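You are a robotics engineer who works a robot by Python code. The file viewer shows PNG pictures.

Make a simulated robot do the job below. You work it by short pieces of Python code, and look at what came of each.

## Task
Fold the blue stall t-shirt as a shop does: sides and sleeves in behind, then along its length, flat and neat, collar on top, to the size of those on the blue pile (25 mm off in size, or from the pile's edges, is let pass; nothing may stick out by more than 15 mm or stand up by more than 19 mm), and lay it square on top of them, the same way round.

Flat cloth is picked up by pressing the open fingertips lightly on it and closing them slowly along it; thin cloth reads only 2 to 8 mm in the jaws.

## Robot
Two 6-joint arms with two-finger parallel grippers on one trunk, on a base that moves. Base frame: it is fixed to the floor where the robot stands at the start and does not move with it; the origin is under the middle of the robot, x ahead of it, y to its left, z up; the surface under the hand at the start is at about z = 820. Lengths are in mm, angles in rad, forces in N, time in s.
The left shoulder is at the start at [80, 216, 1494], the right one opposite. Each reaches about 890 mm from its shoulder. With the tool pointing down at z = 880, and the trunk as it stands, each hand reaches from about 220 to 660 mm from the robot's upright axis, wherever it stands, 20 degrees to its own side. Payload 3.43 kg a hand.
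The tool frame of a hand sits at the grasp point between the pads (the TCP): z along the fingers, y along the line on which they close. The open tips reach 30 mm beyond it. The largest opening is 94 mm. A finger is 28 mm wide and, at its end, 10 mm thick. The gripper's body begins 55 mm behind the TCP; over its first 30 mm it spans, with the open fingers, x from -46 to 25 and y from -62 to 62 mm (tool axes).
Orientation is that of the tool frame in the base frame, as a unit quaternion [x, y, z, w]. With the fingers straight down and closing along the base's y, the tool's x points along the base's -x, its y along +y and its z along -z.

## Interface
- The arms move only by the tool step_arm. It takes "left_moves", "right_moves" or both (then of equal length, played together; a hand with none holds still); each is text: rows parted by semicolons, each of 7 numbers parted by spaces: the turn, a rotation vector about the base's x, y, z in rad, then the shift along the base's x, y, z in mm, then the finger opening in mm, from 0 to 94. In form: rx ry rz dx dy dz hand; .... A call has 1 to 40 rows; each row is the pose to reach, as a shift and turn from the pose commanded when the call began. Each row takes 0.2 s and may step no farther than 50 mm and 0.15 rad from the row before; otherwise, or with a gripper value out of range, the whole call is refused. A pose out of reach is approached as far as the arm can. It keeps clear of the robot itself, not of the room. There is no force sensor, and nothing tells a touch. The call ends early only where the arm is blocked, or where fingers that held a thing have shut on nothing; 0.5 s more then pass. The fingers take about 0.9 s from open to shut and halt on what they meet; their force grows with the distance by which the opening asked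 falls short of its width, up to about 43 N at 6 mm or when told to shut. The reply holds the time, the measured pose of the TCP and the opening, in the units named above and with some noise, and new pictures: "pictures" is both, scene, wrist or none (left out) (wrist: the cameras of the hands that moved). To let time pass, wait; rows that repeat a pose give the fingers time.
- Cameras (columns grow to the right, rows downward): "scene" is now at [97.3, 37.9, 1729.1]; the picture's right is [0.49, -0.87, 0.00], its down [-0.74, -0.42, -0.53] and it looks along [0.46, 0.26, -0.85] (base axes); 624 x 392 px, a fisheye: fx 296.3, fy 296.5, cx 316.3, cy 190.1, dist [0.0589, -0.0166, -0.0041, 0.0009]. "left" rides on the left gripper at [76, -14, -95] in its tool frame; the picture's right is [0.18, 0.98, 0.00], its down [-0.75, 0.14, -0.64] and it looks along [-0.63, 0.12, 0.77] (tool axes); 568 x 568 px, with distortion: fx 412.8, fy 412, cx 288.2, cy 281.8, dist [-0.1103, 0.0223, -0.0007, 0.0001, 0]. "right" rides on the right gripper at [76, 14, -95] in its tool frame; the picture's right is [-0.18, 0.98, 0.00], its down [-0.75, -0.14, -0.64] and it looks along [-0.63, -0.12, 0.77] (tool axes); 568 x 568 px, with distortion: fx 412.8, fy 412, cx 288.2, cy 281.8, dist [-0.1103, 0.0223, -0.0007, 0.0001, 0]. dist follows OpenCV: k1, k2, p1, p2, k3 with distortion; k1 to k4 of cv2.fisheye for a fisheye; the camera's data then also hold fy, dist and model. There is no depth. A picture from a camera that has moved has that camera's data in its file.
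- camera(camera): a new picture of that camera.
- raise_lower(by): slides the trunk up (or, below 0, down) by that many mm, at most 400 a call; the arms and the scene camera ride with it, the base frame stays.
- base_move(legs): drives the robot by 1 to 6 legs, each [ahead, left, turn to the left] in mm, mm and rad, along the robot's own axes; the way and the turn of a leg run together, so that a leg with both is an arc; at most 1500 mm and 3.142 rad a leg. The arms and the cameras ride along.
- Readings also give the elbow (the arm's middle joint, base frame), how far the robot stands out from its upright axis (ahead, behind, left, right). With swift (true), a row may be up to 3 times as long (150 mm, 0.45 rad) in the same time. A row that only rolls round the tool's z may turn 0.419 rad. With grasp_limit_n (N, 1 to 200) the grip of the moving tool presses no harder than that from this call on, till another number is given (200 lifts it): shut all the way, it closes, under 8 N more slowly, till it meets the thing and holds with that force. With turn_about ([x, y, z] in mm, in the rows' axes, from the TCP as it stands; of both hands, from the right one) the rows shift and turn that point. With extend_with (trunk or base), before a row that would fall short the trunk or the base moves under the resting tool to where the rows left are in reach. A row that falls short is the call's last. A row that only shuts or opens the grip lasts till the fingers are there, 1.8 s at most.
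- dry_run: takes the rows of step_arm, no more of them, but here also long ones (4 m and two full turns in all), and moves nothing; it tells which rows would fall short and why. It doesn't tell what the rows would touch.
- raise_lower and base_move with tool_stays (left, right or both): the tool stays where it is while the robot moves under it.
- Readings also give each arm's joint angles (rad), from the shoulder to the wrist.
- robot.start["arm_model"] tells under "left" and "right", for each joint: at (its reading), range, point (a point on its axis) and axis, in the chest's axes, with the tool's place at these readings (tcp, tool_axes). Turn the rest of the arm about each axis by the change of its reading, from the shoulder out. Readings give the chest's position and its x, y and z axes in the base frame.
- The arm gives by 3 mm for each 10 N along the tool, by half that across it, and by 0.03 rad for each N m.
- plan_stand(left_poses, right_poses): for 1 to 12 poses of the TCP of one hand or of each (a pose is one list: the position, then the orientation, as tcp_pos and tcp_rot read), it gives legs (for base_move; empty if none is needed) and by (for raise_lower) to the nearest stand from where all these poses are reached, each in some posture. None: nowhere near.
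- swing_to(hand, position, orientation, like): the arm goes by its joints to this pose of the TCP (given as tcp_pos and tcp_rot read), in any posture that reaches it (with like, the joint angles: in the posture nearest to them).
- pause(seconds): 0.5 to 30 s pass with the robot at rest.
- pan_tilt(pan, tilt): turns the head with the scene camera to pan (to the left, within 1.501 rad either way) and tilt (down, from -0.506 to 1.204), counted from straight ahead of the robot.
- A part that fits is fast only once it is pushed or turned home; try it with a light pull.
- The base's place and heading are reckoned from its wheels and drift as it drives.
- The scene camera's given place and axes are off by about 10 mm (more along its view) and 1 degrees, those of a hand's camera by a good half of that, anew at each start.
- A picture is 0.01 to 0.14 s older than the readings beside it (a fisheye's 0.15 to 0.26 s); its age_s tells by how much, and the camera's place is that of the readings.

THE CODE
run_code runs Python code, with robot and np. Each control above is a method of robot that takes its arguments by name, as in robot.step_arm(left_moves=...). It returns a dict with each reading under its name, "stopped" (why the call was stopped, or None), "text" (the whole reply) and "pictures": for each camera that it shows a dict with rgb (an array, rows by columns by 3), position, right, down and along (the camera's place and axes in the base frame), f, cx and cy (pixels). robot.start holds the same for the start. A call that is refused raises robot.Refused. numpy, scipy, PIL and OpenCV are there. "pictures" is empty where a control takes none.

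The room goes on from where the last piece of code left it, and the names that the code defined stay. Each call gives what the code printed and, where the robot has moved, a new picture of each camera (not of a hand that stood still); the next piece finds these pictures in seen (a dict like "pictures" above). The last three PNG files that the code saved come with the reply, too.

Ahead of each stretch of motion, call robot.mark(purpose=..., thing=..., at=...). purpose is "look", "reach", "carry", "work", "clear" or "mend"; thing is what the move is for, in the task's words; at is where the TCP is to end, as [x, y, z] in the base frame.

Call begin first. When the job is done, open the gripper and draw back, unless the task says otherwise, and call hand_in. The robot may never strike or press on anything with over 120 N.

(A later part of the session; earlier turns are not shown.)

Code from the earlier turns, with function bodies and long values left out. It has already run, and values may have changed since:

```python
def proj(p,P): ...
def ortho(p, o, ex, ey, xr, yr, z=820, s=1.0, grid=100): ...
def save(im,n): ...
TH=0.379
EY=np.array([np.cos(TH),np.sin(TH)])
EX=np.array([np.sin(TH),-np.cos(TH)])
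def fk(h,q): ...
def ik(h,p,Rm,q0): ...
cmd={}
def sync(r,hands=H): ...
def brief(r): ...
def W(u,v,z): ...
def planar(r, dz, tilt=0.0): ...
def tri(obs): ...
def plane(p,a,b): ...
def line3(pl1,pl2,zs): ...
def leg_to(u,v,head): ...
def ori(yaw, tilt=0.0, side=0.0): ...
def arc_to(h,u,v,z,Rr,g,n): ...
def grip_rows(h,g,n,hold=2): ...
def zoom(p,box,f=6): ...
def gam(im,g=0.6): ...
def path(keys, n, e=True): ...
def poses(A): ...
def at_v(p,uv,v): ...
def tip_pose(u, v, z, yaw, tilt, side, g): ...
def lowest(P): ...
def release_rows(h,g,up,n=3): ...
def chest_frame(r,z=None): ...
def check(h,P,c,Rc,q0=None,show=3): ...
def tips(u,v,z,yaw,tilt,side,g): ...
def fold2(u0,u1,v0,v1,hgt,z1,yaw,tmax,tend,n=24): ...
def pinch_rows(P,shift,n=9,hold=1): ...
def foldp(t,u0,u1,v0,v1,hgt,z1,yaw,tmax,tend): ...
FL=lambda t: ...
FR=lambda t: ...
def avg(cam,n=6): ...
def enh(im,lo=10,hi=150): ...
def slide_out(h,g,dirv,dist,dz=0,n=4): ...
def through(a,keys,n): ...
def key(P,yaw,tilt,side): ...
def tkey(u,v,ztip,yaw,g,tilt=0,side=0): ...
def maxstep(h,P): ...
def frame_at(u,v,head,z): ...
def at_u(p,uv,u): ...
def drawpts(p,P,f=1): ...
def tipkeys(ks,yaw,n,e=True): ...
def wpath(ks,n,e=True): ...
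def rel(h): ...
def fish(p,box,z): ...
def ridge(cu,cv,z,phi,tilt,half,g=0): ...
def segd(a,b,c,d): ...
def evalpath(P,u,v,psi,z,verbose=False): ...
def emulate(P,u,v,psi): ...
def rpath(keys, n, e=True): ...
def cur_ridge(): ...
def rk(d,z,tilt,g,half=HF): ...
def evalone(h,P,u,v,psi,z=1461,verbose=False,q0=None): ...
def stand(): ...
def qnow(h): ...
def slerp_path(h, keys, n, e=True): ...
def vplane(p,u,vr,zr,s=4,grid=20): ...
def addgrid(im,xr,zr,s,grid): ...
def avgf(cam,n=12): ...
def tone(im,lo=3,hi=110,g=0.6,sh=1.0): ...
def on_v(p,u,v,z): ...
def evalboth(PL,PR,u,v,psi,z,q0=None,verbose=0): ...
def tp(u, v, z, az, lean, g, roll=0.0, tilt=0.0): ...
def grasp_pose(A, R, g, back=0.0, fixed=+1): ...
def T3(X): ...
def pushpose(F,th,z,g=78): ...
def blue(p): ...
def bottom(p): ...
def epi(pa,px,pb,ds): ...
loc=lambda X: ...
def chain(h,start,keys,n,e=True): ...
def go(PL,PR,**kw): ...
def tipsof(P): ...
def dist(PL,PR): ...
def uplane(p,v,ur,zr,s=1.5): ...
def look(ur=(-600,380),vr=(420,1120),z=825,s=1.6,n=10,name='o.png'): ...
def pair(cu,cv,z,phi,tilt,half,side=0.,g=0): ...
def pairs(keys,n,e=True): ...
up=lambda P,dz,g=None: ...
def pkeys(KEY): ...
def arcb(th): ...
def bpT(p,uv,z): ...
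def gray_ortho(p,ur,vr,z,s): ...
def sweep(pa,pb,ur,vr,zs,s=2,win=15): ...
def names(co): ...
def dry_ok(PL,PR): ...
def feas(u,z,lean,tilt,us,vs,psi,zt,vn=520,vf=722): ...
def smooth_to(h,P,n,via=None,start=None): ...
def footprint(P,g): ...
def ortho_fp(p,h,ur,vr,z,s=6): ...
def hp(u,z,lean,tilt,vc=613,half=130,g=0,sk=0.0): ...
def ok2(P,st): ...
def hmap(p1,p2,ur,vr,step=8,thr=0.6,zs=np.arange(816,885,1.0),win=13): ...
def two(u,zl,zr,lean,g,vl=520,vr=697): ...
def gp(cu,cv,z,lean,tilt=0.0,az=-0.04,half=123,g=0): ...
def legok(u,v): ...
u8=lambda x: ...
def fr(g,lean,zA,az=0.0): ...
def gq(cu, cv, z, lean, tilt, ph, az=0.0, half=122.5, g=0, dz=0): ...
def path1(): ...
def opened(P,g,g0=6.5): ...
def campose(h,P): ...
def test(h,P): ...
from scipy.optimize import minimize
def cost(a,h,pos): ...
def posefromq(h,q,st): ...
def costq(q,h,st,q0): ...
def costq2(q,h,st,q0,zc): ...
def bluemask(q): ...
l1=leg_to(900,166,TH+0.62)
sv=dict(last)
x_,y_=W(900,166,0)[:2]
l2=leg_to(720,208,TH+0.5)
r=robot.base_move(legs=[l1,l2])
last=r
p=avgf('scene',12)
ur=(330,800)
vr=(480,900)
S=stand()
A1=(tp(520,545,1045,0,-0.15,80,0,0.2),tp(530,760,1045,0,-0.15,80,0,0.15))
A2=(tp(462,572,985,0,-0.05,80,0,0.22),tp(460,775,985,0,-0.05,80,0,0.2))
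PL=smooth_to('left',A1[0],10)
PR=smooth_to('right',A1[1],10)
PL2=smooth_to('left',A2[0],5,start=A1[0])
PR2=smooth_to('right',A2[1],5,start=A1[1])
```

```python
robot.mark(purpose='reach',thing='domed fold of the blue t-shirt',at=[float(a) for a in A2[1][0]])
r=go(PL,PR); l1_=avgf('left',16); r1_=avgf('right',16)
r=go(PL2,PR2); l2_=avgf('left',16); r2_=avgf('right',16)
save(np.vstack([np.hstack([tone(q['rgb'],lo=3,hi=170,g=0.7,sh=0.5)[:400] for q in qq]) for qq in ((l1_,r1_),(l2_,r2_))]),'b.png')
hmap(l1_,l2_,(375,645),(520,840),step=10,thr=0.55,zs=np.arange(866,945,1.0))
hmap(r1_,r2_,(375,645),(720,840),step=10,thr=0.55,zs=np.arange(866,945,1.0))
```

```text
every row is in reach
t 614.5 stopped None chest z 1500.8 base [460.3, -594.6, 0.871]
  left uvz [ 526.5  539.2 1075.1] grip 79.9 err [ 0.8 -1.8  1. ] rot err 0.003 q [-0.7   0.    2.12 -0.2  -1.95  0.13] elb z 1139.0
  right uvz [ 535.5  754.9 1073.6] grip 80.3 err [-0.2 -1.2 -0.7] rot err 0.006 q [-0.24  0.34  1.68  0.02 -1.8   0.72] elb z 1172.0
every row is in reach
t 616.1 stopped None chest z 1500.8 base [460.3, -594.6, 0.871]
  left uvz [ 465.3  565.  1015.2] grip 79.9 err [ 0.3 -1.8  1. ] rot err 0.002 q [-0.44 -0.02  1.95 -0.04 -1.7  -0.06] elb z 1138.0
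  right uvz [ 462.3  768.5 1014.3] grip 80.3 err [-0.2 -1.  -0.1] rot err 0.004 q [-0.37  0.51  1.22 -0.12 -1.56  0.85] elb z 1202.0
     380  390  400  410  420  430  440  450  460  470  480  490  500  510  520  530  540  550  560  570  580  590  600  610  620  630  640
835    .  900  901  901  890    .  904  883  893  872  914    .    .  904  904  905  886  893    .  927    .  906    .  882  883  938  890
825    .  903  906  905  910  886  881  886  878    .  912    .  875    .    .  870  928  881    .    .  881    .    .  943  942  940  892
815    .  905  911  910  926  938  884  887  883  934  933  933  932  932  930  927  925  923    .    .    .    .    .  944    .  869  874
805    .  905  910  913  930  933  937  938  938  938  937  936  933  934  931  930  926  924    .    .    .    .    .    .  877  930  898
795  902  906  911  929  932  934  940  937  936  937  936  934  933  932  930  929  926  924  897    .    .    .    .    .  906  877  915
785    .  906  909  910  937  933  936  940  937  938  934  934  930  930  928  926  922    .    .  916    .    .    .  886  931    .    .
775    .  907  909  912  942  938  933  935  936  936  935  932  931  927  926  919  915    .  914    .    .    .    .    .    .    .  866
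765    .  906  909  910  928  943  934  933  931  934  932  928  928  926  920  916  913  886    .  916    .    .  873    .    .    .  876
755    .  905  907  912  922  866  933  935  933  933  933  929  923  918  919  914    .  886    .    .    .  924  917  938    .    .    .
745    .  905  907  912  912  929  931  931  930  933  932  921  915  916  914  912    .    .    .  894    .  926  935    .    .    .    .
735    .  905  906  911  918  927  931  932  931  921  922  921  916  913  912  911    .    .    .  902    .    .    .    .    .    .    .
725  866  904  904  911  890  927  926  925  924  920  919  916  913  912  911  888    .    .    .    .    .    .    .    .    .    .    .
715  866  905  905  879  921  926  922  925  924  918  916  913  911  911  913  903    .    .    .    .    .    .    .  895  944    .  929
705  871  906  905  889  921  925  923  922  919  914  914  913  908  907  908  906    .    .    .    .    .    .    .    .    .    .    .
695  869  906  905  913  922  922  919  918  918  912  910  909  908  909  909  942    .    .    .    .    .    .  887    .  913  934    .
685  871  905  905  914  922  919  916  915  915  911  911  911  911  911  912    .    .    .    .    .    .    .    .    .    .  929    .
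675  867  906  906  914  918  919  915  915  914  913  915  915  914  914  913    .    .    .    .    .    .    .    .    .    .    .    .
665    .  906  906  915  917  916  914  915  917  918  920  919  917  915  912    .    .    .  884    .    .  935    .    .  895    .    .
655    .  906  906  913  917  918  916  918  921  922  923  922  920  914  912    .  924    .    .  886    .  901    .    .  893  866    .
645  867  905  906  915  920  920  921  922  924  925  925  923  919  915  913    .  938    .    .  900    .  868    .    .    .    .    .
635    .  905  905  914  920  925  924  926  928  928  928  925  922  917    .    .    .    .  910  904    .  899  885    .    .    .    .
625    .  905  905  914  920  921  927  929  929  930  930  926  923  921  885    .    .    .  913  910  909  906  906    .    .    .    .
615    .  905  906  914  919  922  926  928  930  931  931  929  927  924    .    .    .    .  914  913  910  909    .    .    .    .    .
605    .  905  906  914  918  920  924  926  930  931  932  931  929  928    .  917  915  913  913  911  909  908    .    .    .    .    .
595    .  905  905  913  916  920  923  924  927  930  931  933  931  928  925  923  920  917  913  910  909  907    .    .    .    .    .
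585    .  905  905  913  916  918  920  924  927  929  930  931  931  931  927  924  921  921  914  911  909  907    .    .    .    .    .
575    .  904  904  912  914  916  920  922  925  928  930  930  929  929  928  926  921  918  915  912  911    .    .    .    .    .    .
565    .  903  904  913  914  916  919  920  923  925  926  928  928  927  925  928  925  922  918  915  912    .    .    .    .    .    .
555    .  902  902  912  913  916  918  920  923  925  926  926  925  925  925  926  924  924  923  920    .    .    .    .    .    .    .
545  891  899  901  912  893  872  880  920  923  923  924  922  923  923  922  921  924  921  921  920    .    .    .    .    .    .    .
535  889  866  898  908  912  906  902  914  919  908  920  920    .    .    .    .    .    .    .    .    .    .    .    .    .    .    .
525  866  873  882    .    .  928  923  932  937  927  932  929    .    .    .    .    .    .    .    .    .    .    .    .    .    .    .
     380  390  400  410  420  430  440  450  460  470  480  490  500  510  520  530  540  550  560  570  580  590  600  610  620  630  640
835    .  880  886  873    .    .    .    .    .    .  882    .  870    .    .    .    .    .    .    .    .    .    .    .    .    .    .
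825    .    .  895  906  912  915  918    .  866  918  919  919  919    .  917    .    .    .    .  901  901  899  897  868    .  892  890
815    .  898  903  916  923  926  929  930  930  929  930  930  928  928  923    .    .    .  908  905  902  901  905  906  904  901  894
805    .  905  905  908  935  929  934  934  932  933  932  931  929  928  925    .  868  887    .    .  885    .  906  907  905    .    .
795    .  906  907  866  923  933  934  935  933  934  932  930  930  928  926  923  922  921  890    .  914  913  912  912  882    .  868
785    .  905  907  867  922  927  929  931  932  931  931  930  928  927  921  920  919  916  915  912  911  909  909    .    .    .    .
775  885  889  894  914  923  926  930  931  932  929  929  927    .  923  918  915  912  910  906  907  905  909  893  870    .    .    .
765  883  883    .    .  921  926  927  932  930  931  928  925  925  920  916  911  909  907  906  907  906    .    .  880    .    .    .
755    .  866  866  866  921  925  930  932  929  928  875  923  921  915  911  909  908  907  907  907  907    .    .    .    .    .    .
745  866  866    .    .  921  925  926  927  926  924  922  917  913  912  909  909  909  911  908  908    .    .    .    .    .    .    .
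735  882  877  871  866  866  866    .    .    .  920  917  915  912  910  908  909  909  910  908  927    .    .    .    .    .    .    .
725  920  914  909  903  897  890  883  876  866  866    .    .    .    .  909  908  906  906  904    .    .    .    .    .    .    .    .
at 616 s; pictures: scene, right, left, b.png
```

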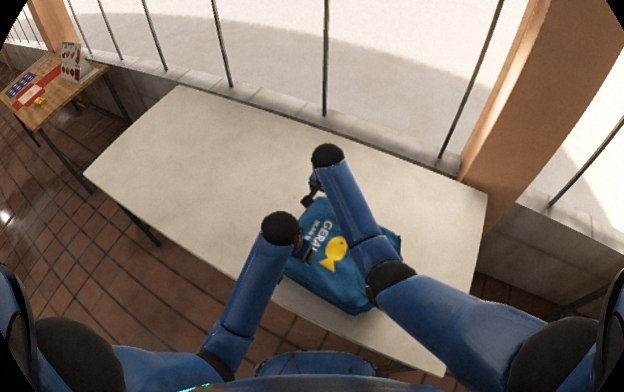

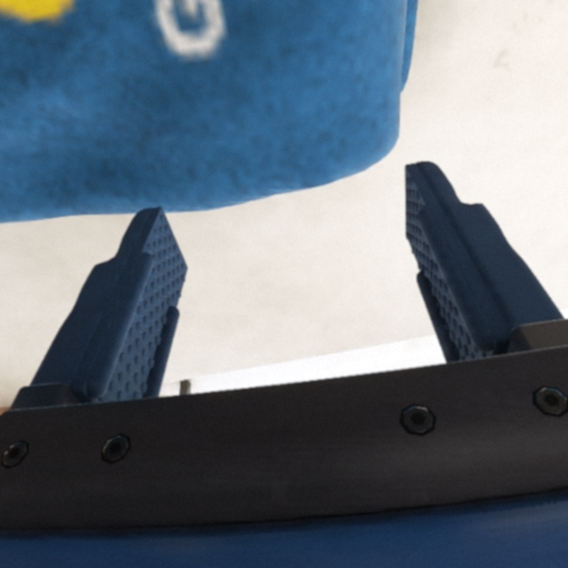

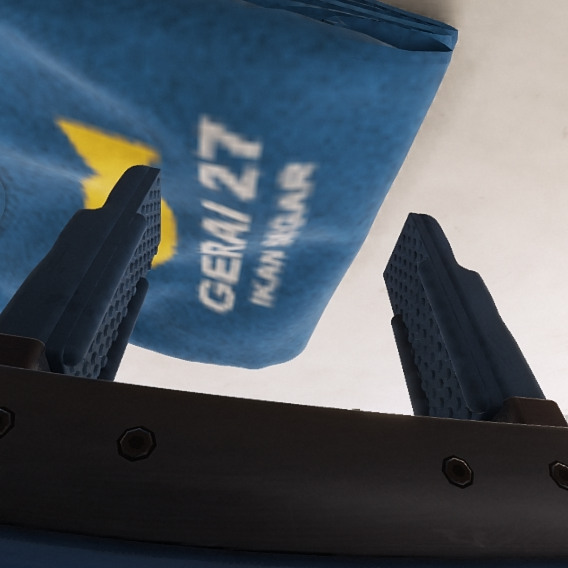

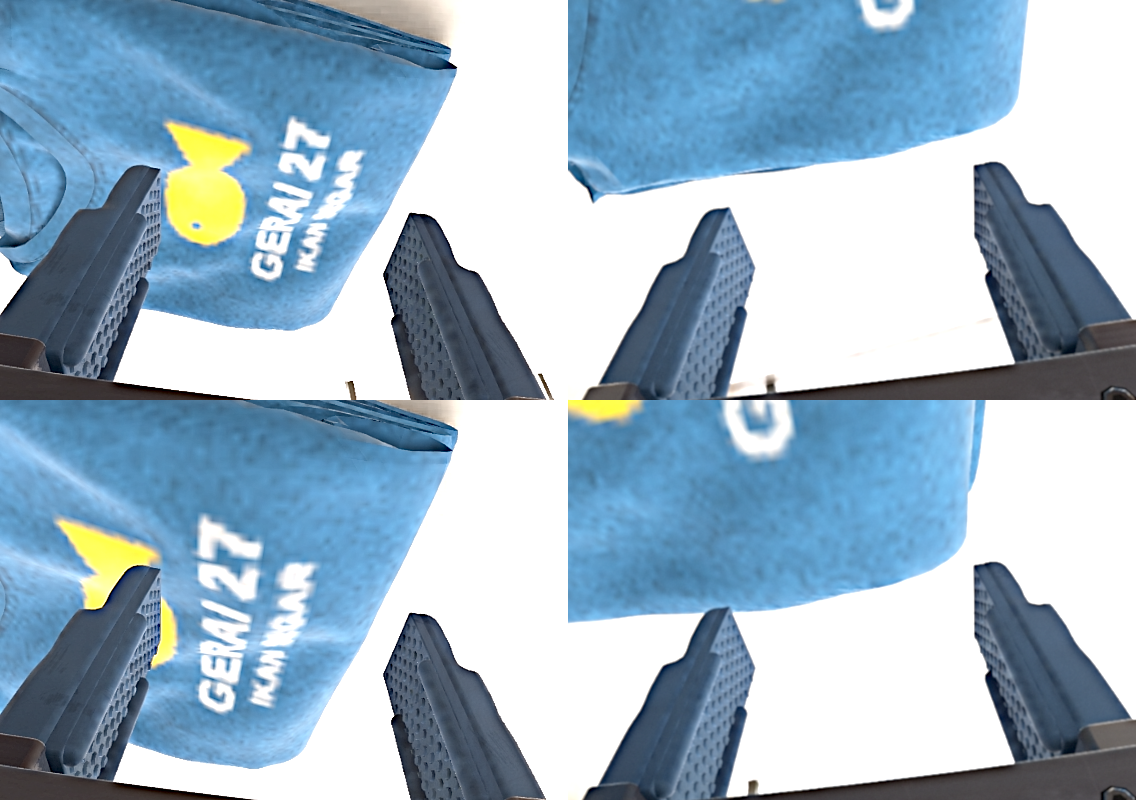

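```python
P1=(tp(472,594,945,0,0,40,0,0.2),tp(456,786,945,0,0,40,0,0.2))
P2=(tp(472,594,900,0,0,40,0,0.2),tp(456,786,900,0,0,40,0,0.2))
PL=smooth_to('left',P1[0],4)+smooth_to('left',P2[0],7,start=P1[0]); PR=smooth_to('right',P1[1],4)+smooth_to('right',P2[1],7,start=P1[1])
print(evalboth(PL,PR,*S)[0])
robot.mark(purpose='work',thing='domed fold of the blue t-shirt',at=[float(a) for a in PR[-1][0]])
r=go(PL,PR)
lp=avgf('left',8); rp=avgf('right',8); p=avgf('scene',8)
save(np.hstack([tone(q['rgb'],lo=3,hi=170,g=0.7,sh=0.5)[:400] for q in (lp,rp)]),'b.png')
ur=(330,800); vr=(480,900)
save(addgrid(tone(ortho(p,(0,0),EX,EY,ur,vr,z=900,s=2.5,grid=0),lo=10,hi=190,g=0.7,sh=0.8),ur,vr,2.5,50),'o.png')
```

```text
{'err': 0.0, 'clear': 137.2, 'q5': 0.32, 'q5min': 1.22, 'elb': 230.1, 'q3min': 0.69, 'q3max': 1.9, 'q4': 0.16, 'q6': 0.91, 'dq': 0.08}
every row is in reach
t 618.7 stopped None chest z 1500.8 base [460.3, -594.6, 0.871]
  left uvz [473.9 588.  930.4] grip 40.0 err [ 0.7 -1.8  1. ] rot err 0.004 q [-0.44  0.03  1.63  0.   -1.46 -0.05] elb z 1140.0
  right uvz [456.9 779.7 929.5] grip 40.1 err [-0.  -1.   0.1] rot err 0.007 q [-0.37  0.62  0.76 -0.16 -1.24  0.9 ] elb z 1228.0
at 621 s; pictures: scene, right, left, b.png, o.png
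```

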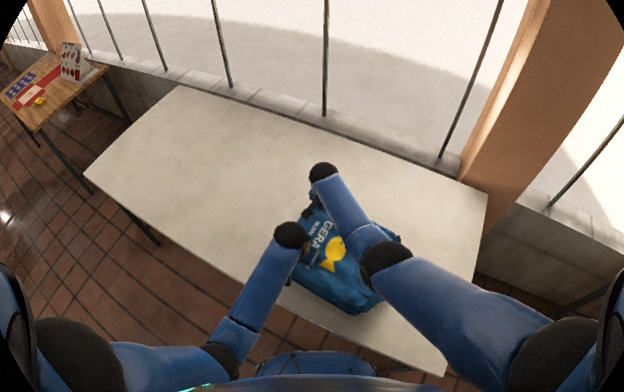

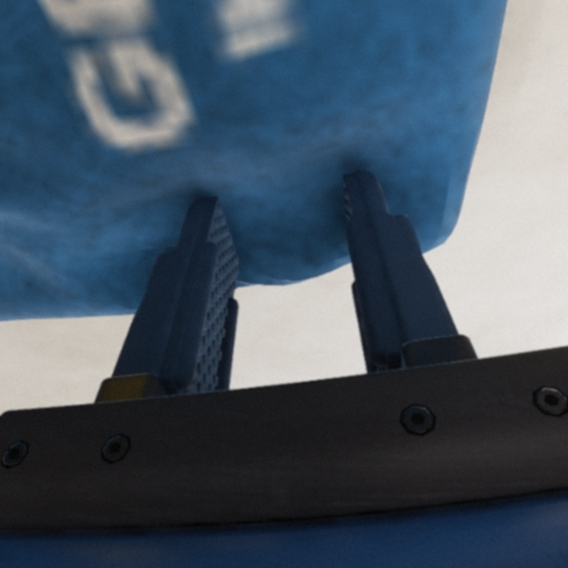

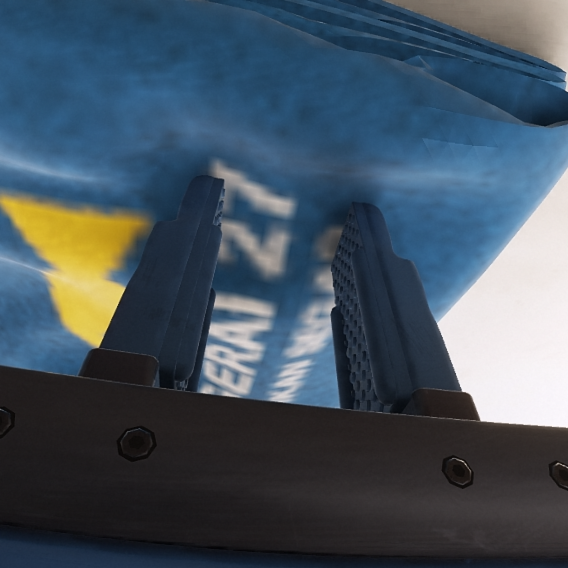

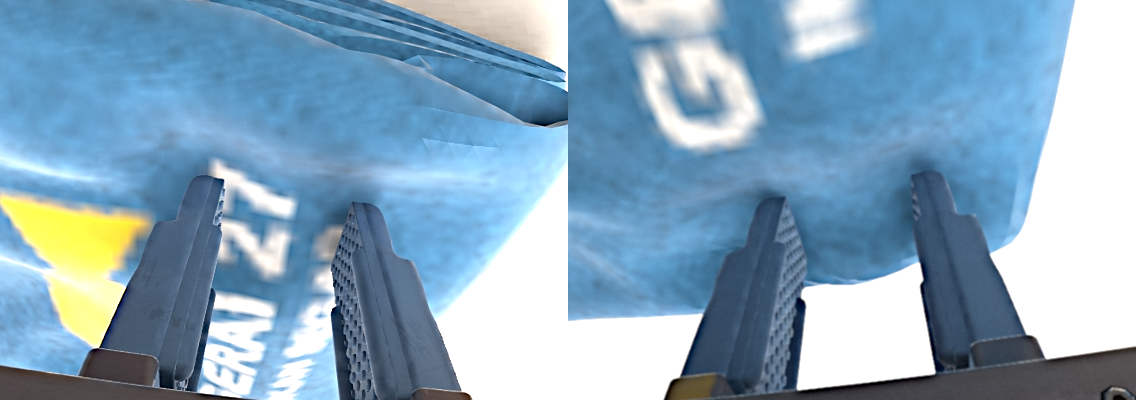

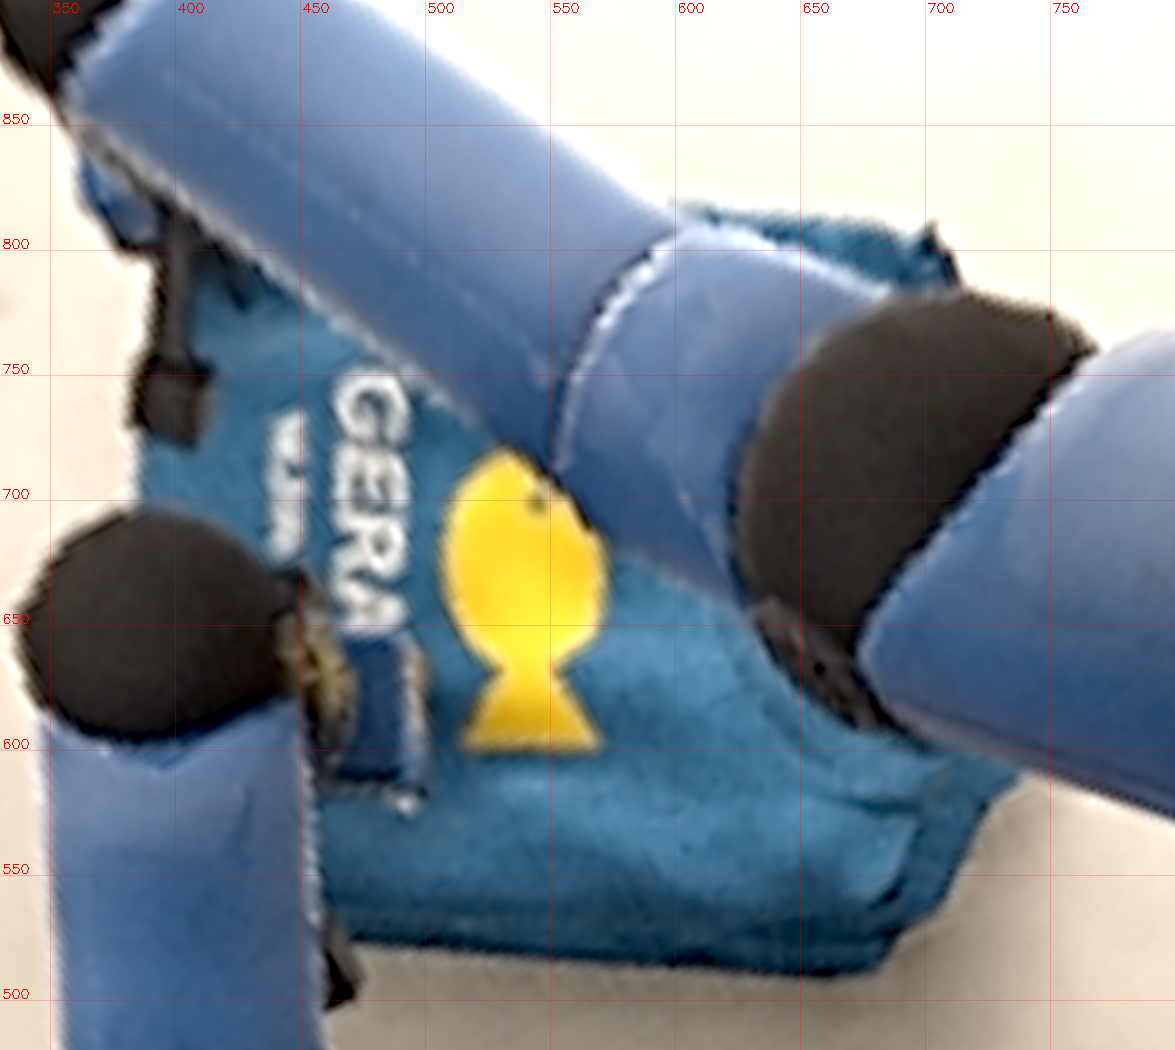

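```python
P3=(tp(472,594,891,0,0,40,0,0.2),tp(456,786,892,0,0,40,0,0.2))
PL=smooth_to('left',P3[0],3)+[P3[0]]; PR=smooth_to('right',P3[1],3)+[P3[1]]
r=go(PL,PR)
B1=(tp(472,575,975,0,0,80,0,0.2),tp(456,775,975,0,0,80,0,0.2))
B2=(tp(535,555,1000,0,-0.15,80,0,0.2),tp(525,765,1000,0,-0.15,80,0,0.2))
V1=(tp(472,594,935,0,0,40,0,0.2),tp(456,786,935,0,0,40,0,0.2))
robot.mark(purpose='clear',thing='domed fold of the blue t-shirt',at=[float(a) for a in B2[1][0]])
r=go(slerp_path('left',[V1[0],B1[0]],8),slerp_path('right',[V1[1],B1[1]],8))
l3_=avgf('left',16); r3_=avgf('right',16)
save(np.vstack([np.hstack([tone(q['rgb'],lo=3,hi=170,g=0.7,sh=0.5)[:400] for q in qq]) for qq in ((l2_,r2_),(l3_,r3_))]),'b.png')
```

```text
every row is in reach
t 625.5 stopped None chest z 1501.0 base [460.3, -594.6, 0.871]
  left uvz [474.1 587.6 924.2] grip 40.0 err [ 0.4 -2.2  3.8] rot err 0.005 q [-0.44  0.04  1.6   0.01 -1.44 -0.05] elb z 1140.0
  right uvz [456.8 779.3 923.3] grip 40.1 err [-0.4 -1.1  1.9] rot err 0.008 q [-0.37  0.64  0.7  -0.16 -1.21  0.91] elb z 1232.0
every row is in reach
t 627.8 stopped None chest z 1500.8 base [460.3, -594.6, 0.871]
  left uvz [ 474.   568.8 1005.1] grip 80.3 err [ 0.5 -1.9  0.7] rot err 0.004 q [-0.44  0.    1.9   0.01 -1.7  -0.05] elb z 1139.0
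  right uvz [ 456.3  768.5 1004.1] grip 80.5 err [-0.4 -0.5 -0.3] rot err 0.005 q [-0.39  0.55  1.12 -0.16 -1.54  0.87] elb z 1211.0
at 628 s; pictures: scene, right, left, b.png
```

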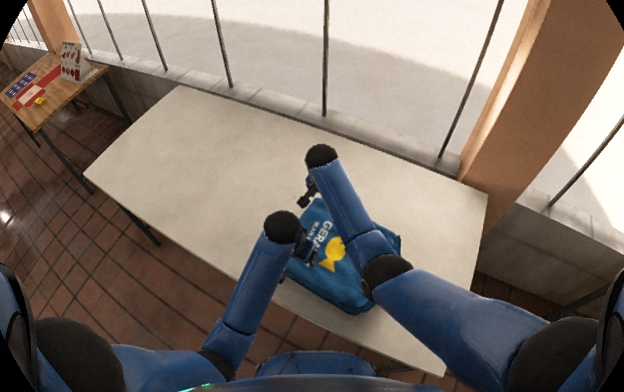

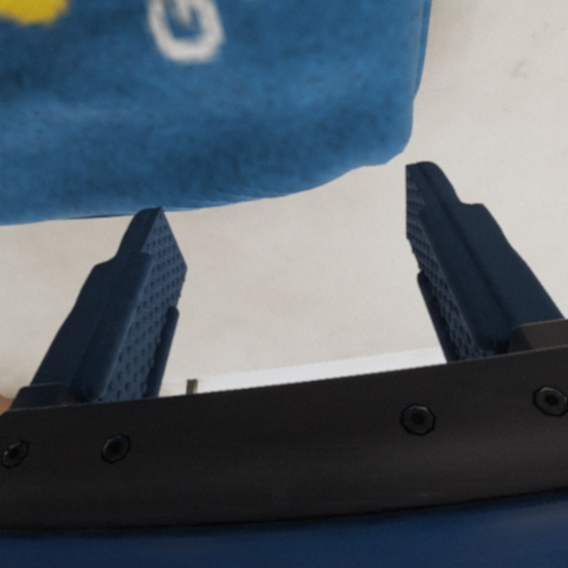

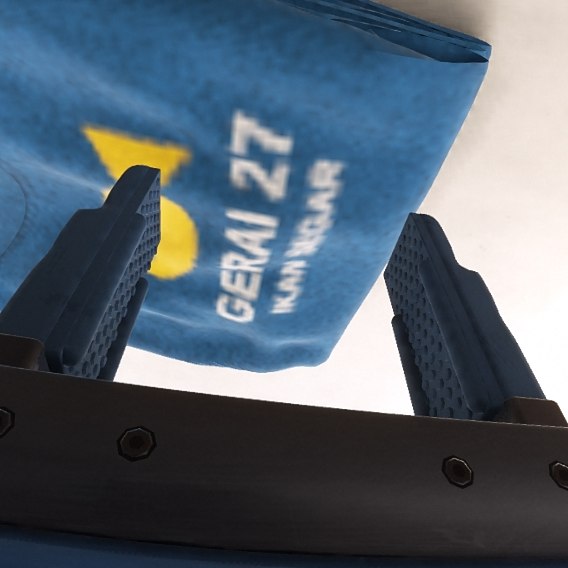

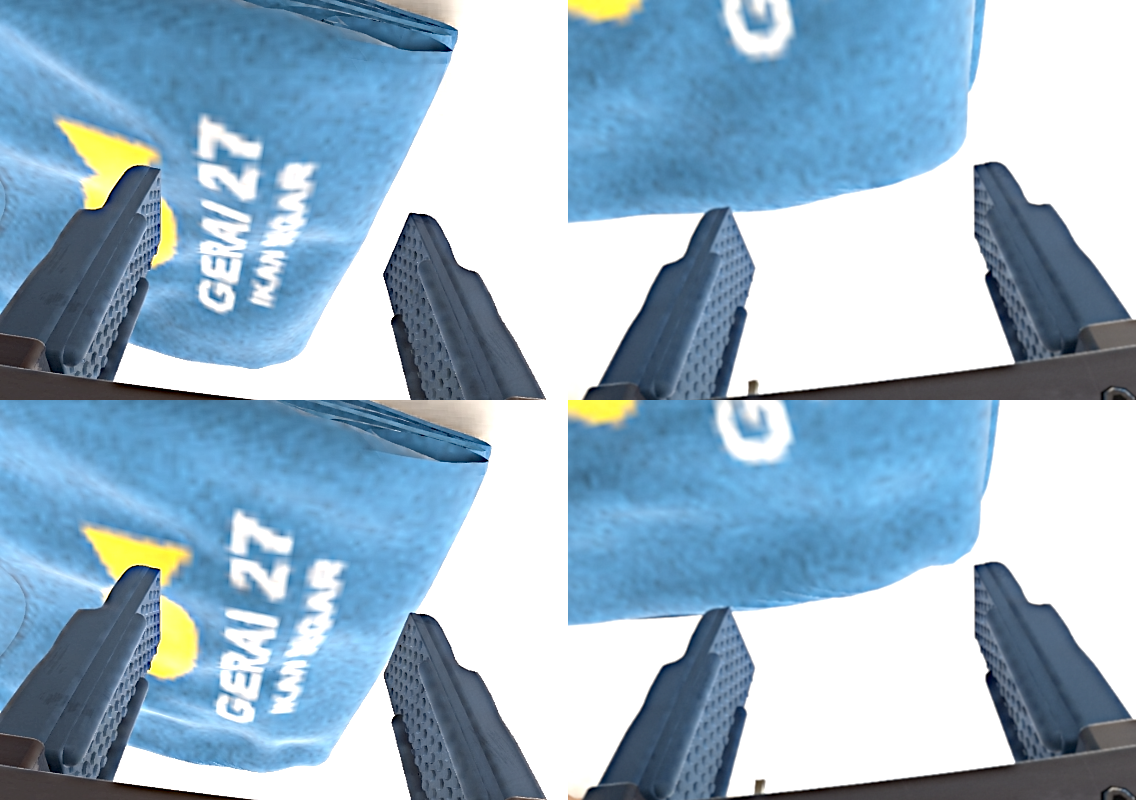

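```python
robot.mark(purpose='look',thing='flatness of the folded blue t-shirt',at=[float(a) for a in B2[1][0]])
r=go(smooth_to('left',B2[0],4),smooth_to('right',B2[1],4))
l4_=avgf('left',16); r4_=avgf('right',16)
save(np.hstack([tone(q['rgb'],lo=3,hi=170,g=0.7,sh=0.5)[:400] for q in (l4_,r4_)]),'b.png')
hmap(l3_,l4_,(375,645),(520,840),step=10,thr=0.55,zs=np.arange(866,945,1.0))
hmap(r3_,r4_,(375,645),(720,840),step=10,thr=0.55,zs=np.arange(866,945,1.0))
```

```text
every row is in reach
t 629.2 stopped None chest z 1500.8 base [460.3, -594.5, 0.871]
  left uvz [ 541.2  548.9 1029.9] grip 80.3 err [ 0.5 -1.7  0.8] rot err 0.005 q [-0.73 -0.01  1.99 -0.2  -1.81  0.19] elb z 1138.0
  right uvz [ 530.1  759.  1028.7] grip 80.5 err [ 0.2 -0.6 -0.4] rot err 0.004 q [-0.25  0.3   1.58 -0.02 -1.63  0.73] elb z 1166.0
     380  390  400  410  420  430  440  450  460  470  480  490  500  510  520  530  540  550  560  570  580  590  600  610  620  630  640
835    .    .  899  867  892  907  909  912  888  874    .  887  911  904    .  882  895  895  934  894    .    .  903    .    .  926  927
825    .    .  904  872  906  911  914  917  917  917  898  916  916  892  903  900  914  871  873  870    .  884    .    .    .  870  929
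815    .  903  907  910  880  914  918  921  922  922  922  921  921  922  921  919  918  917  915  912    .    .  893    .    .    .  906
805    .  905  910  907  916  911  922  925  927  926  926  926  926  926  925  923  921  920  918  915    .    .    .    .  894  933  887
795    .  905  905  908  921  913  917  920  932  923  921  929  930  930  925  924  921  920  917  919  913    .    .    .    .  934  929
785    .  905  904  908  896  897  912  920  937  917  917  916  912  914  915  913  914  916  912  903    .    .    .    .  930  928    .
775  866  903  903  907  910  910  906  914  920  913  917  875  939  909  910  912  910  911  910  906  869    .    .    .  911  911    .
765    .  903  903  883  908  910  912  915  917  913  912  909  908  908  910  913  908  909  884  908    .    .  908  889  892  914    .
755    .  902  902  908  912  914  916  917  918  916  913  911  911  911  912  912  912  910    .    .    .    .  932  891    .    .    .
745    .    .  901  907  912  914  916  917  919  917  915  915  912  912  913  915  914  913  924    .    .    .    .    .    .    .    .
735    .    .  901  907  911  913  915  908  917  917  916  917  914  913  912  911  910  919  912  934    .  888    .    .    .    .  906
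725    .    .    .  907  910  911  913  910  915  918  917  918  914  913  912  912  910    .    .    .  868  941    .    .    .  876    .
715    .    .    .    .  907  907  910  912  916  917  917  914  912  911  908  911  905  903    .    .  876    .  917  930    .    .    .
705    .    .    .  899  905  908  910  911  916  915  916  913  908  908  906  905  906  874    .    .    .  915    .    .    .    .  889
695  897    .    .    .  899  907  908  911  913  913  911  909  908  909  909  907  902  938    .    .    .    .    .    .    .    .    .
685    .    .    .    .  871  905  905  907  909  911  910  910  911  911  911  913    .    .    .  937    .    .    .  916    .    .    .
675    .    .  872    .  876  904  906  906  909  912  912  914  914  914  913  921    .    .    .    .    .    .  893    .    .  912  920
665    .    .    .  866  866  905  907  908  911  915  916  917  915  913  913    .    .    .    .    .  914    .  935    .    .    .    .
655    .    .    .  873    .  906  909  910  914  917  918  919  916  912  912    .    .    .    .    .    .    .    .    .  911    .    .
645    .    .    .  869  878    .  912  914  917  919  920  919  915  913  912    .    .  873    .    .  899    .    .    .    .    .    .
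635    .    .    .    .    .    .  915  916  919  920  920  920  918  915  912  912  866  866    .    .  904    .  886    .    .    .    .
625  873  885  887    .    .  908  915  917  919  921  923  921  919  917  914  880  879  877  878  872  910    .    .    .    .    .    .
615  913  901  873  875  907  911  914  916  918  920  921  923  916  917  917  892  885  876  888  912  910    .    .    .    .  894    .
605  875  902  904  910  910  911  912  914  917  919  918  917  915  912  916  905  906  905  911  909  907  881    .    .    .    .    .
595  911  902  903  908  909  909  910  911  913  917  918  918  916  914  915  917  912  910  908  907  905  907  906    .    .    .    .
585    .  902  903  907  907  907  908  910  912  914  915  917  917  916  914  932  931  909  909  907  906  906  906    .    .    .    .
575  866  902  902  908  908  909  909  908  911  912  914  914  915  916  918  916  915  913  911  908  908  905    .    .  877    .    .
565    .  901  902  908  910  911  913  913  913  913  913  914  914  914  916  918  912  944  914  912  911  909  868    .    .    .    .
555    .  900  901  908  911  913  916  917  916  917  918  916  916  916  916  917  918  918  901  914  915  911    .    .    .    .    .
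545    .  900  900  908  912  914  915  917  917  919  919  918  917  917  916  937  915  916  915  916    .    .    .    .    .    .    .
535    .  894  898  907  911  915  916  914    .  915    .  888  916    .    .    .    .  940    .    .    .    .    .    .    .    .    .
525    .  866    .    .    .  923  923  928  930    .  923    .    .    .    .    .    .    .    .    .    .    .    .    .    .    .    .
     380  390  400  410  420  430  440  450  460  470  480  490  500  510  520  530  540  550  560  570  580  590  600  610  620  630  640
835    .    .  876  883  886  866  890  894  897  879  897  896  943  877    .  913  875    .    .    .  888    .    .    .    .  893    .
825    .    .    .  896  895  866  899  904  908  910  909  908  909  908  907    .    .  888  874  896  898  894    .  887    .    .    .
815    .    .  897  905  908  904  906  914  919  920  919  919  920  918  915  898    .  875  902  900  900  900  896  895  879  902  870
805    .  900  901  903  910  906  911  915  929  921  931  930  922  920  918    .  874  884  908  874  906  901  899  908  909    .    .
795  912  900  899  907  916  937  916  919  938  918  917  936  916  916  917  915  870  872  913  912  910  909  910  911  884  909  876
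785    .  899  899  907  907  933    .  916  943  913  912  908  910  912  911  911  911  913  910  909  908  908  908  872    .    .    .
775  890  891  889  906  907  907  909  914  914  910  907  904  906  907  909  910  909  908  907  906  904  908  888    .  894    .    .
765  888  888    .  905  906  908  909  913  914  909  908  906  905  907  907  908  909  906  905  904  905  876    .    .    .    .    .
755    .  886    .  907  909  911  913  882  914  912  909  908  908  908  909  908  908  906  906  907  907    .    .    .    .    .    .
745    .    .    .    .  910  913  915  916  915  914  912  910  909  910  910  910  911  909  909  909    .  872    .    .    .    .    .
735    .    .    .    .    .    .    .  939    .  915  914  913  911  909  909  909  907  909  907    .    .    .    .    .    .    .    .
725    .    .    .    .    .    .    .    .    .    .    .    .    .  913  908  909  906    .  905    .    .    .    .    .    .    .    .
at 629 s; pictures: scene, right, left, b.png
```

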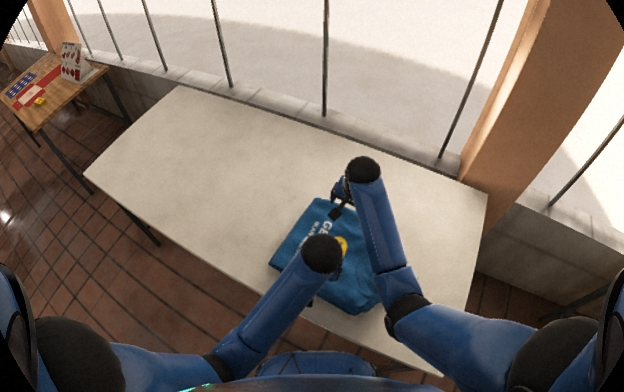

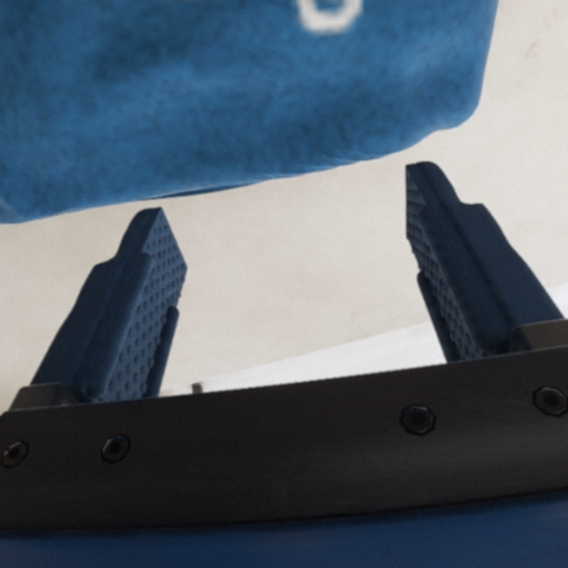

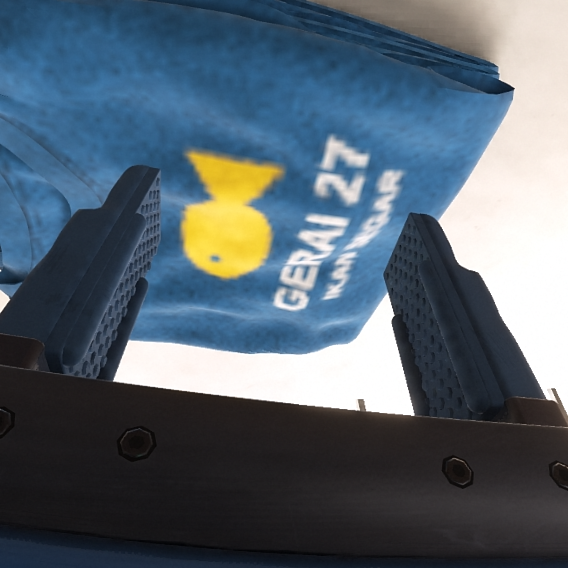

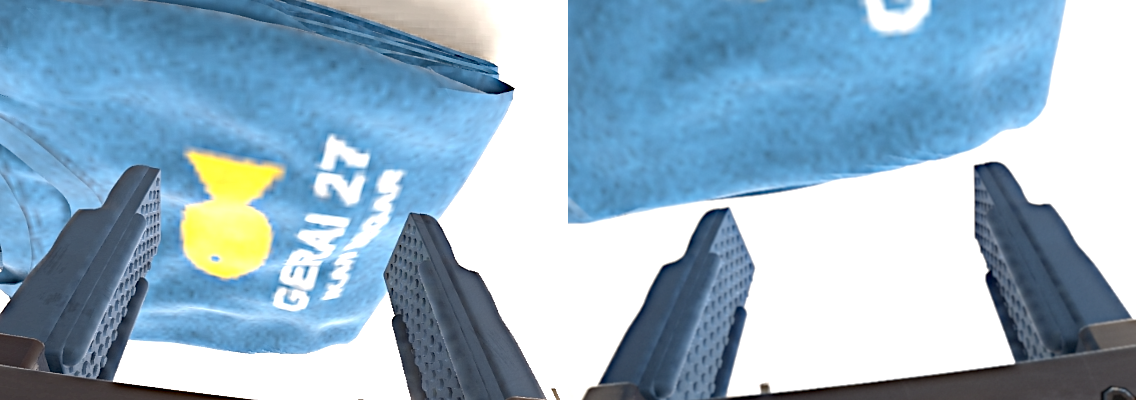

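```python
ur=(360,720)
def og(q,ur,vr,z,s=3,gr=20): return addgrid(tone(ortho(q,(0,0),EX,EY,ur,vr,z=z,s=s,grid=0),lo=3,hi=170,g=0.65,sh=0.5),ur,vr,s,gr)
for q in (l3_,l4_,r3_,r4_): print(T3(np.array(q['position'])))
save(np.vstack([og(l3_,ur,(490,590),900,3.6),og(l4_,ur,(490,590),900,3.6),og(l1_,ur,(490,590),900,3.6)]),'n.png')
save(np.vstack([og(r3_,ur,(770,870),905,3.6),og(r4_,ur,(770,870),905,3.6),og(r1_,ur,(770,870),905,3.6)]),'f.png')
```

```text
[ 488.   475.1 1083.3]
[ 569.5  456.  1105. ]
[ 442.   676.  1081.9]
[ 530.7  666.3 1107.6]
at 629 s; pictures: n.png, f.png
```

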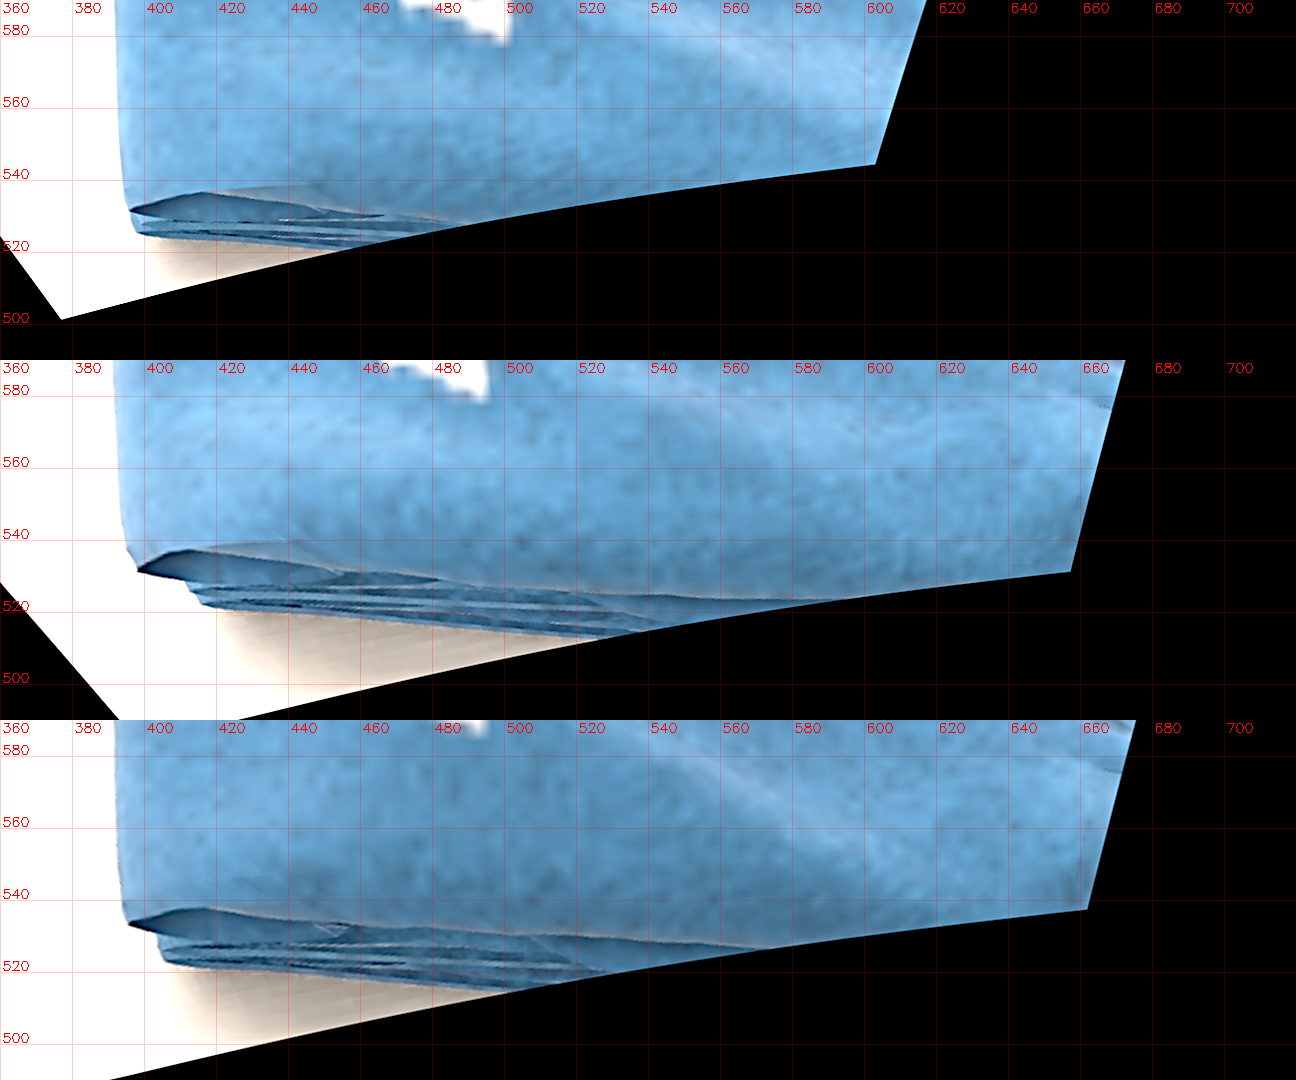

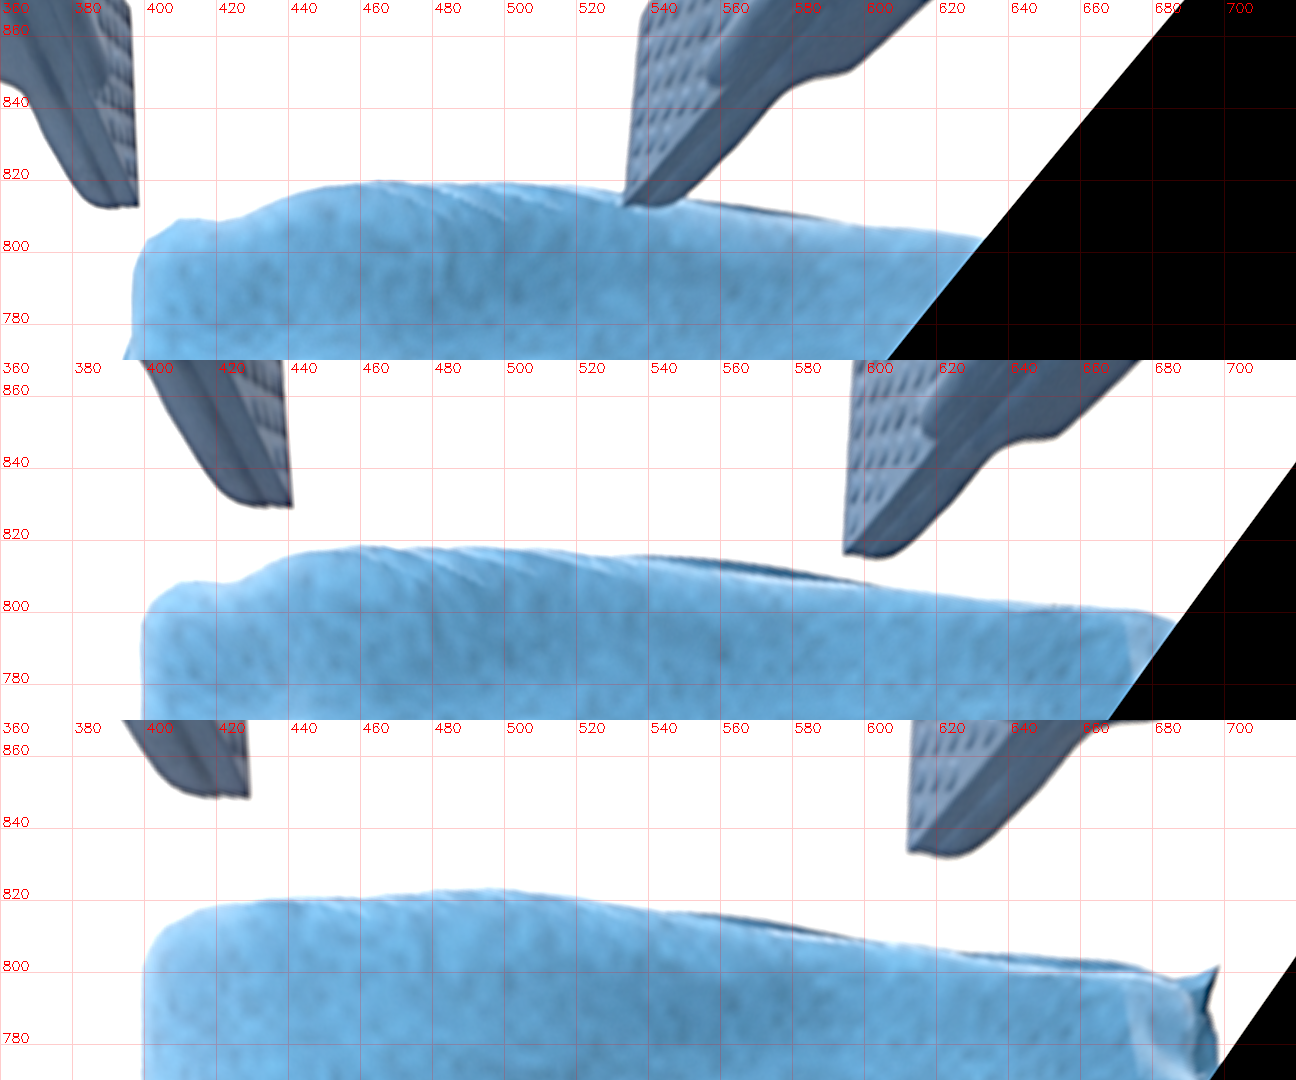

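```python
print([ (j['range']) for j in robot.start['arm_model']['left']['joints']] if 'joints' in robot.start['arm_model']['left'] else robot.start['arm_model']['left'].keys())
S=stand()
tl=np.array([W(480,520,885),W(720,515,885),W(730,620,890),W(480,600,900)]); tr=np.array([W(480,825,890),W(720,820,885),W(735,720,890),W(480,760,900)])
def costv(q,h,q0,tg,vv):
    P,pts=posefromq(h,q,S); cp=campose(h,P); uv=proj(cp,tg)
    c=np.sum(np.clip(20-uv[:,1],0,None)**2+np.clip(uv[:,1]-200,0,None)**2*0.2+np.clip(30-uv[:,0],0,None)**2+np.clip(uv[:,0]-538,0,None)**2)/100
    c+=np.clip(abs(q[4])-1.9,0,None)**2*1e3+np.clip(212-np.hypot(*pts[2][:2]),0,None)**2/10+np.clip(0.5-q[2],0,None)**2*100+np.clip(q[2]-2.15,0,None)**2*100
    t=T3(tipsof(P)); c+=np.clip(985-t[2],0,None)**2/50
    cv=T3(cp['position']); c+=(cv[1]-vv)**2/200+np.clip(cv[2]-1150,0,None)**2/200
    return c+np.sum((q-q0)**2)
out={}
for h,tg,vv in (('left',tl,515),('right',tr,815)):
    for d6 in (-1.3,1.3):
        q0=qnow(h); qi=q0.copy(); qi[5]+=d6
        o=minimize(costv,qi,args=(h,q0,tg,vv),method='BFGS'); P=posefromq(h,o.x,S)[0]; cp=campose(h,P)
        print(h,d6,o.x.round(2),round(o.fun,1),T3(tipsof(P)),T3(cp['position']),proj(cp,tg).round(0).tolist()); out[h,d6]=P
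```

```text
dict_keys(['at', 'range', 'point', 'axis', 'slides', 'tcp', 'tool_axes'])
left -1.3 [-0.23  0.01  2.    0.41 -1.96 -0.91] 27.0 [ 489.3  531.5 1019.8] [ 403.5  457.7 1113.4] [[347.0, 15.0], [110.0, 169.0], [188.0, 247.0], [413.0, 143.0]]
left 1.3 [-0.73 -0.01  1.99 -0.2  -1.81 -0.7 ] 83.1 [ 539.5  552.1 1001.4] [ 509.1  468.3 1118.2] [[281.0, -20.0], [5.0, 267.0], [128.0, 341.0], [374.0, 106.0]]
right -1.3 [-0.25  0.3   1.58 -0.02 -1.63  3.13] 78.3 [ 528.6  764.1 1001.7] [ 508.3  802.1 1142.2] [[278.0, 27.0], [568.0, 255.0], [487.0, 368.0], [216.0, 132.0]]
right 1.3 [-0.45  0.7   1.29 -0.43 -1.88  1.85] 66.2 [ 457.9  799.8 1127. ] [ 364.9  733.9 1219.7] [[217.0, 20.0], [166.0, 231.0], [73.0, 242.0], [129.0, 7.0]]
at 629 s; pictures: none, as the robot has not moved
```

```python
print(robot.start['arm_model']['left']['range'],robot.start['arm_model']['right']['range'])
def okone(h,P,st):
    c,Rc=frame_at(st[0],st[1],TH+st[2],st[3]); q=qnow(h); S_=cmd[h]
    for Q in smooth_to(h,P,4): q,e=ik(h,Rc.T@(Q[0]-c),Rc.T@Q[1].as_matrix(),q)
    t,_,pts=fk(h,q); return e,q,np.hypot(*pts[2][:2])
import itertools
for h,tg,vv in (('left',tl,520),('right',tr,815)):
    rs=[]
    for az,ln,tlt,z in itertools.product((-1.5,-1.1,1.1,1.5),(-0.3,0,0.3),(0.0,0.2),(980,1030)):
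        for u in ((420,480,540) if az<0 else (660,720,780)):
            P0=tp(u,vv,z,az,ln,80,0,tlt); dv=T3(campose(h,P0)['position'])[1]-vv; P=tp(u,vv-dv,z,az,ln,80,0,tlt)
            uv=proj(campose(h,P),tg); c=np.sum(np.clip(15-uv[:,1],0,None)**2+np.clip(uv[:,1]-250,0,None)**2*0.3+np.clip(25-uv[:,0],0,None)**2+np.clip(uv[:,0]-543,0,None)**2)**.5
            if c<70:
                e,q,el=okone(h,P,S)
                if e<1 and el>205 and abs(q[4])<1.98: rs.append((round(c),u,round(vv-dv),z,az,ln,tlt,q.round(2).tolist(),round(el),uv.round().tolist()))
    for r_ in sorted(rs)[:6]: print(h,r_)
```

```text
[[-1.8675, 1.8675], [-1.15192, 2.16421], [0.0, 0.0], [0.03491, 2.56563], [-2.86234, 2.86234], [-2.00713, 2.00713], [-3.00197, 3.00197]] [[-1.8675, 1.8675], [-1.15192, 2.16421], [0.0, 0.0], [0.03491, 2.56563], [-2.86234, 2.86234], [-2.00713, 2.00713], [-3.00197, 3.00197]]
left (45, 480, 591, 1030, -1.1, 0, 0.2, [-0.45, 0.09, 1.97, 0.01, -1.86, -1.14], 234, [[142.0, 3.0], [14.0, 275.0], [129.0, 323.0], [266.0, 94.0]])
left (66, 540, 564, 1030, -1.5, 0, 0.2, [-0.62, 0.03, 2.04, -0.03, -1.87, -1.38], 222, [[184.0, -35.0], [149.0, 296.0], [266.0, 314.0], [333.0, 7.0]])
left (68, 660, 549, 1030, 1.5, 0.3, 0.0, [-0.98, 0.02, 2.03, -0.12, -1.78, 1.94], 207, [[343.0, 330.0], [435.0, 27.0], [255.0, -23.0], [253.0, 315.0]])
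left (70, 480, 558, 980, -1.1, 0.3, 0.2, [-0.38, 0.14, 1.75, 0.14, -1.97, -1.18], 244, [[254.0, 73.0], [100.0, 302.0], [198.0, 366.0], [372.0, 180.0]])
right (36, 780, 853, 1030, 1.1, -0.3, 0.2, [0.36, 0.42, 1.51, 0.15, -1.98, -0.93], 376, [[460.0, 307.0], [349.0, 127.0], [478.0, 14.0], [524.0, 282.0]])
right (41, 480, 828, 1030, -1.1, 0.3, 0.2, [-0.25, 0.95, 0.56, -0.05, -1.65, 1.86], 409, [[308.0, 79.0], [233.0, 309.0], [134.0, 297.0], [198.0, 53.0]])
right (57, 540, 806, 1030, -1.5, 0, 0.0, [-0.17, 0.57, 1.27, -0.0, -1.84, 2.17], 351, [[310.0, -6.0], [325.0, 306.0], [220.0, 329.0], [191.0, 12.0]])
right (58, 540, 794, 1030, -1.5, 0.3, 0.2, [-0.17, 0.61, 1.21, 0.05, -1.9, 2.18], 359, [[358.0, -17.0], [355.0, 300.0], [249.0, 317.0], [236.0, -1.0]])
right (59, 540, 805, 1030, -1.1, 0.3, 0.0, [-0.15, 0.82, 0.78, 0.05, -1.9, 1.76], 405, [[433.0, 6.0], [298.0, 288.0], [194.0, 261.0], [313.0, -39.0]])
right (65, 780, 853, 980, 1.1, -0.3, 0.2, [0.36, 0.4, 1.39, 0.15, -1.83, -0.95], 369, [[482.0, 344.0], [370.0, 161.0], [525.0, 34.0], [552.0, 320.0]])
at 629 s; pictures: none, as the robot has not moved
```

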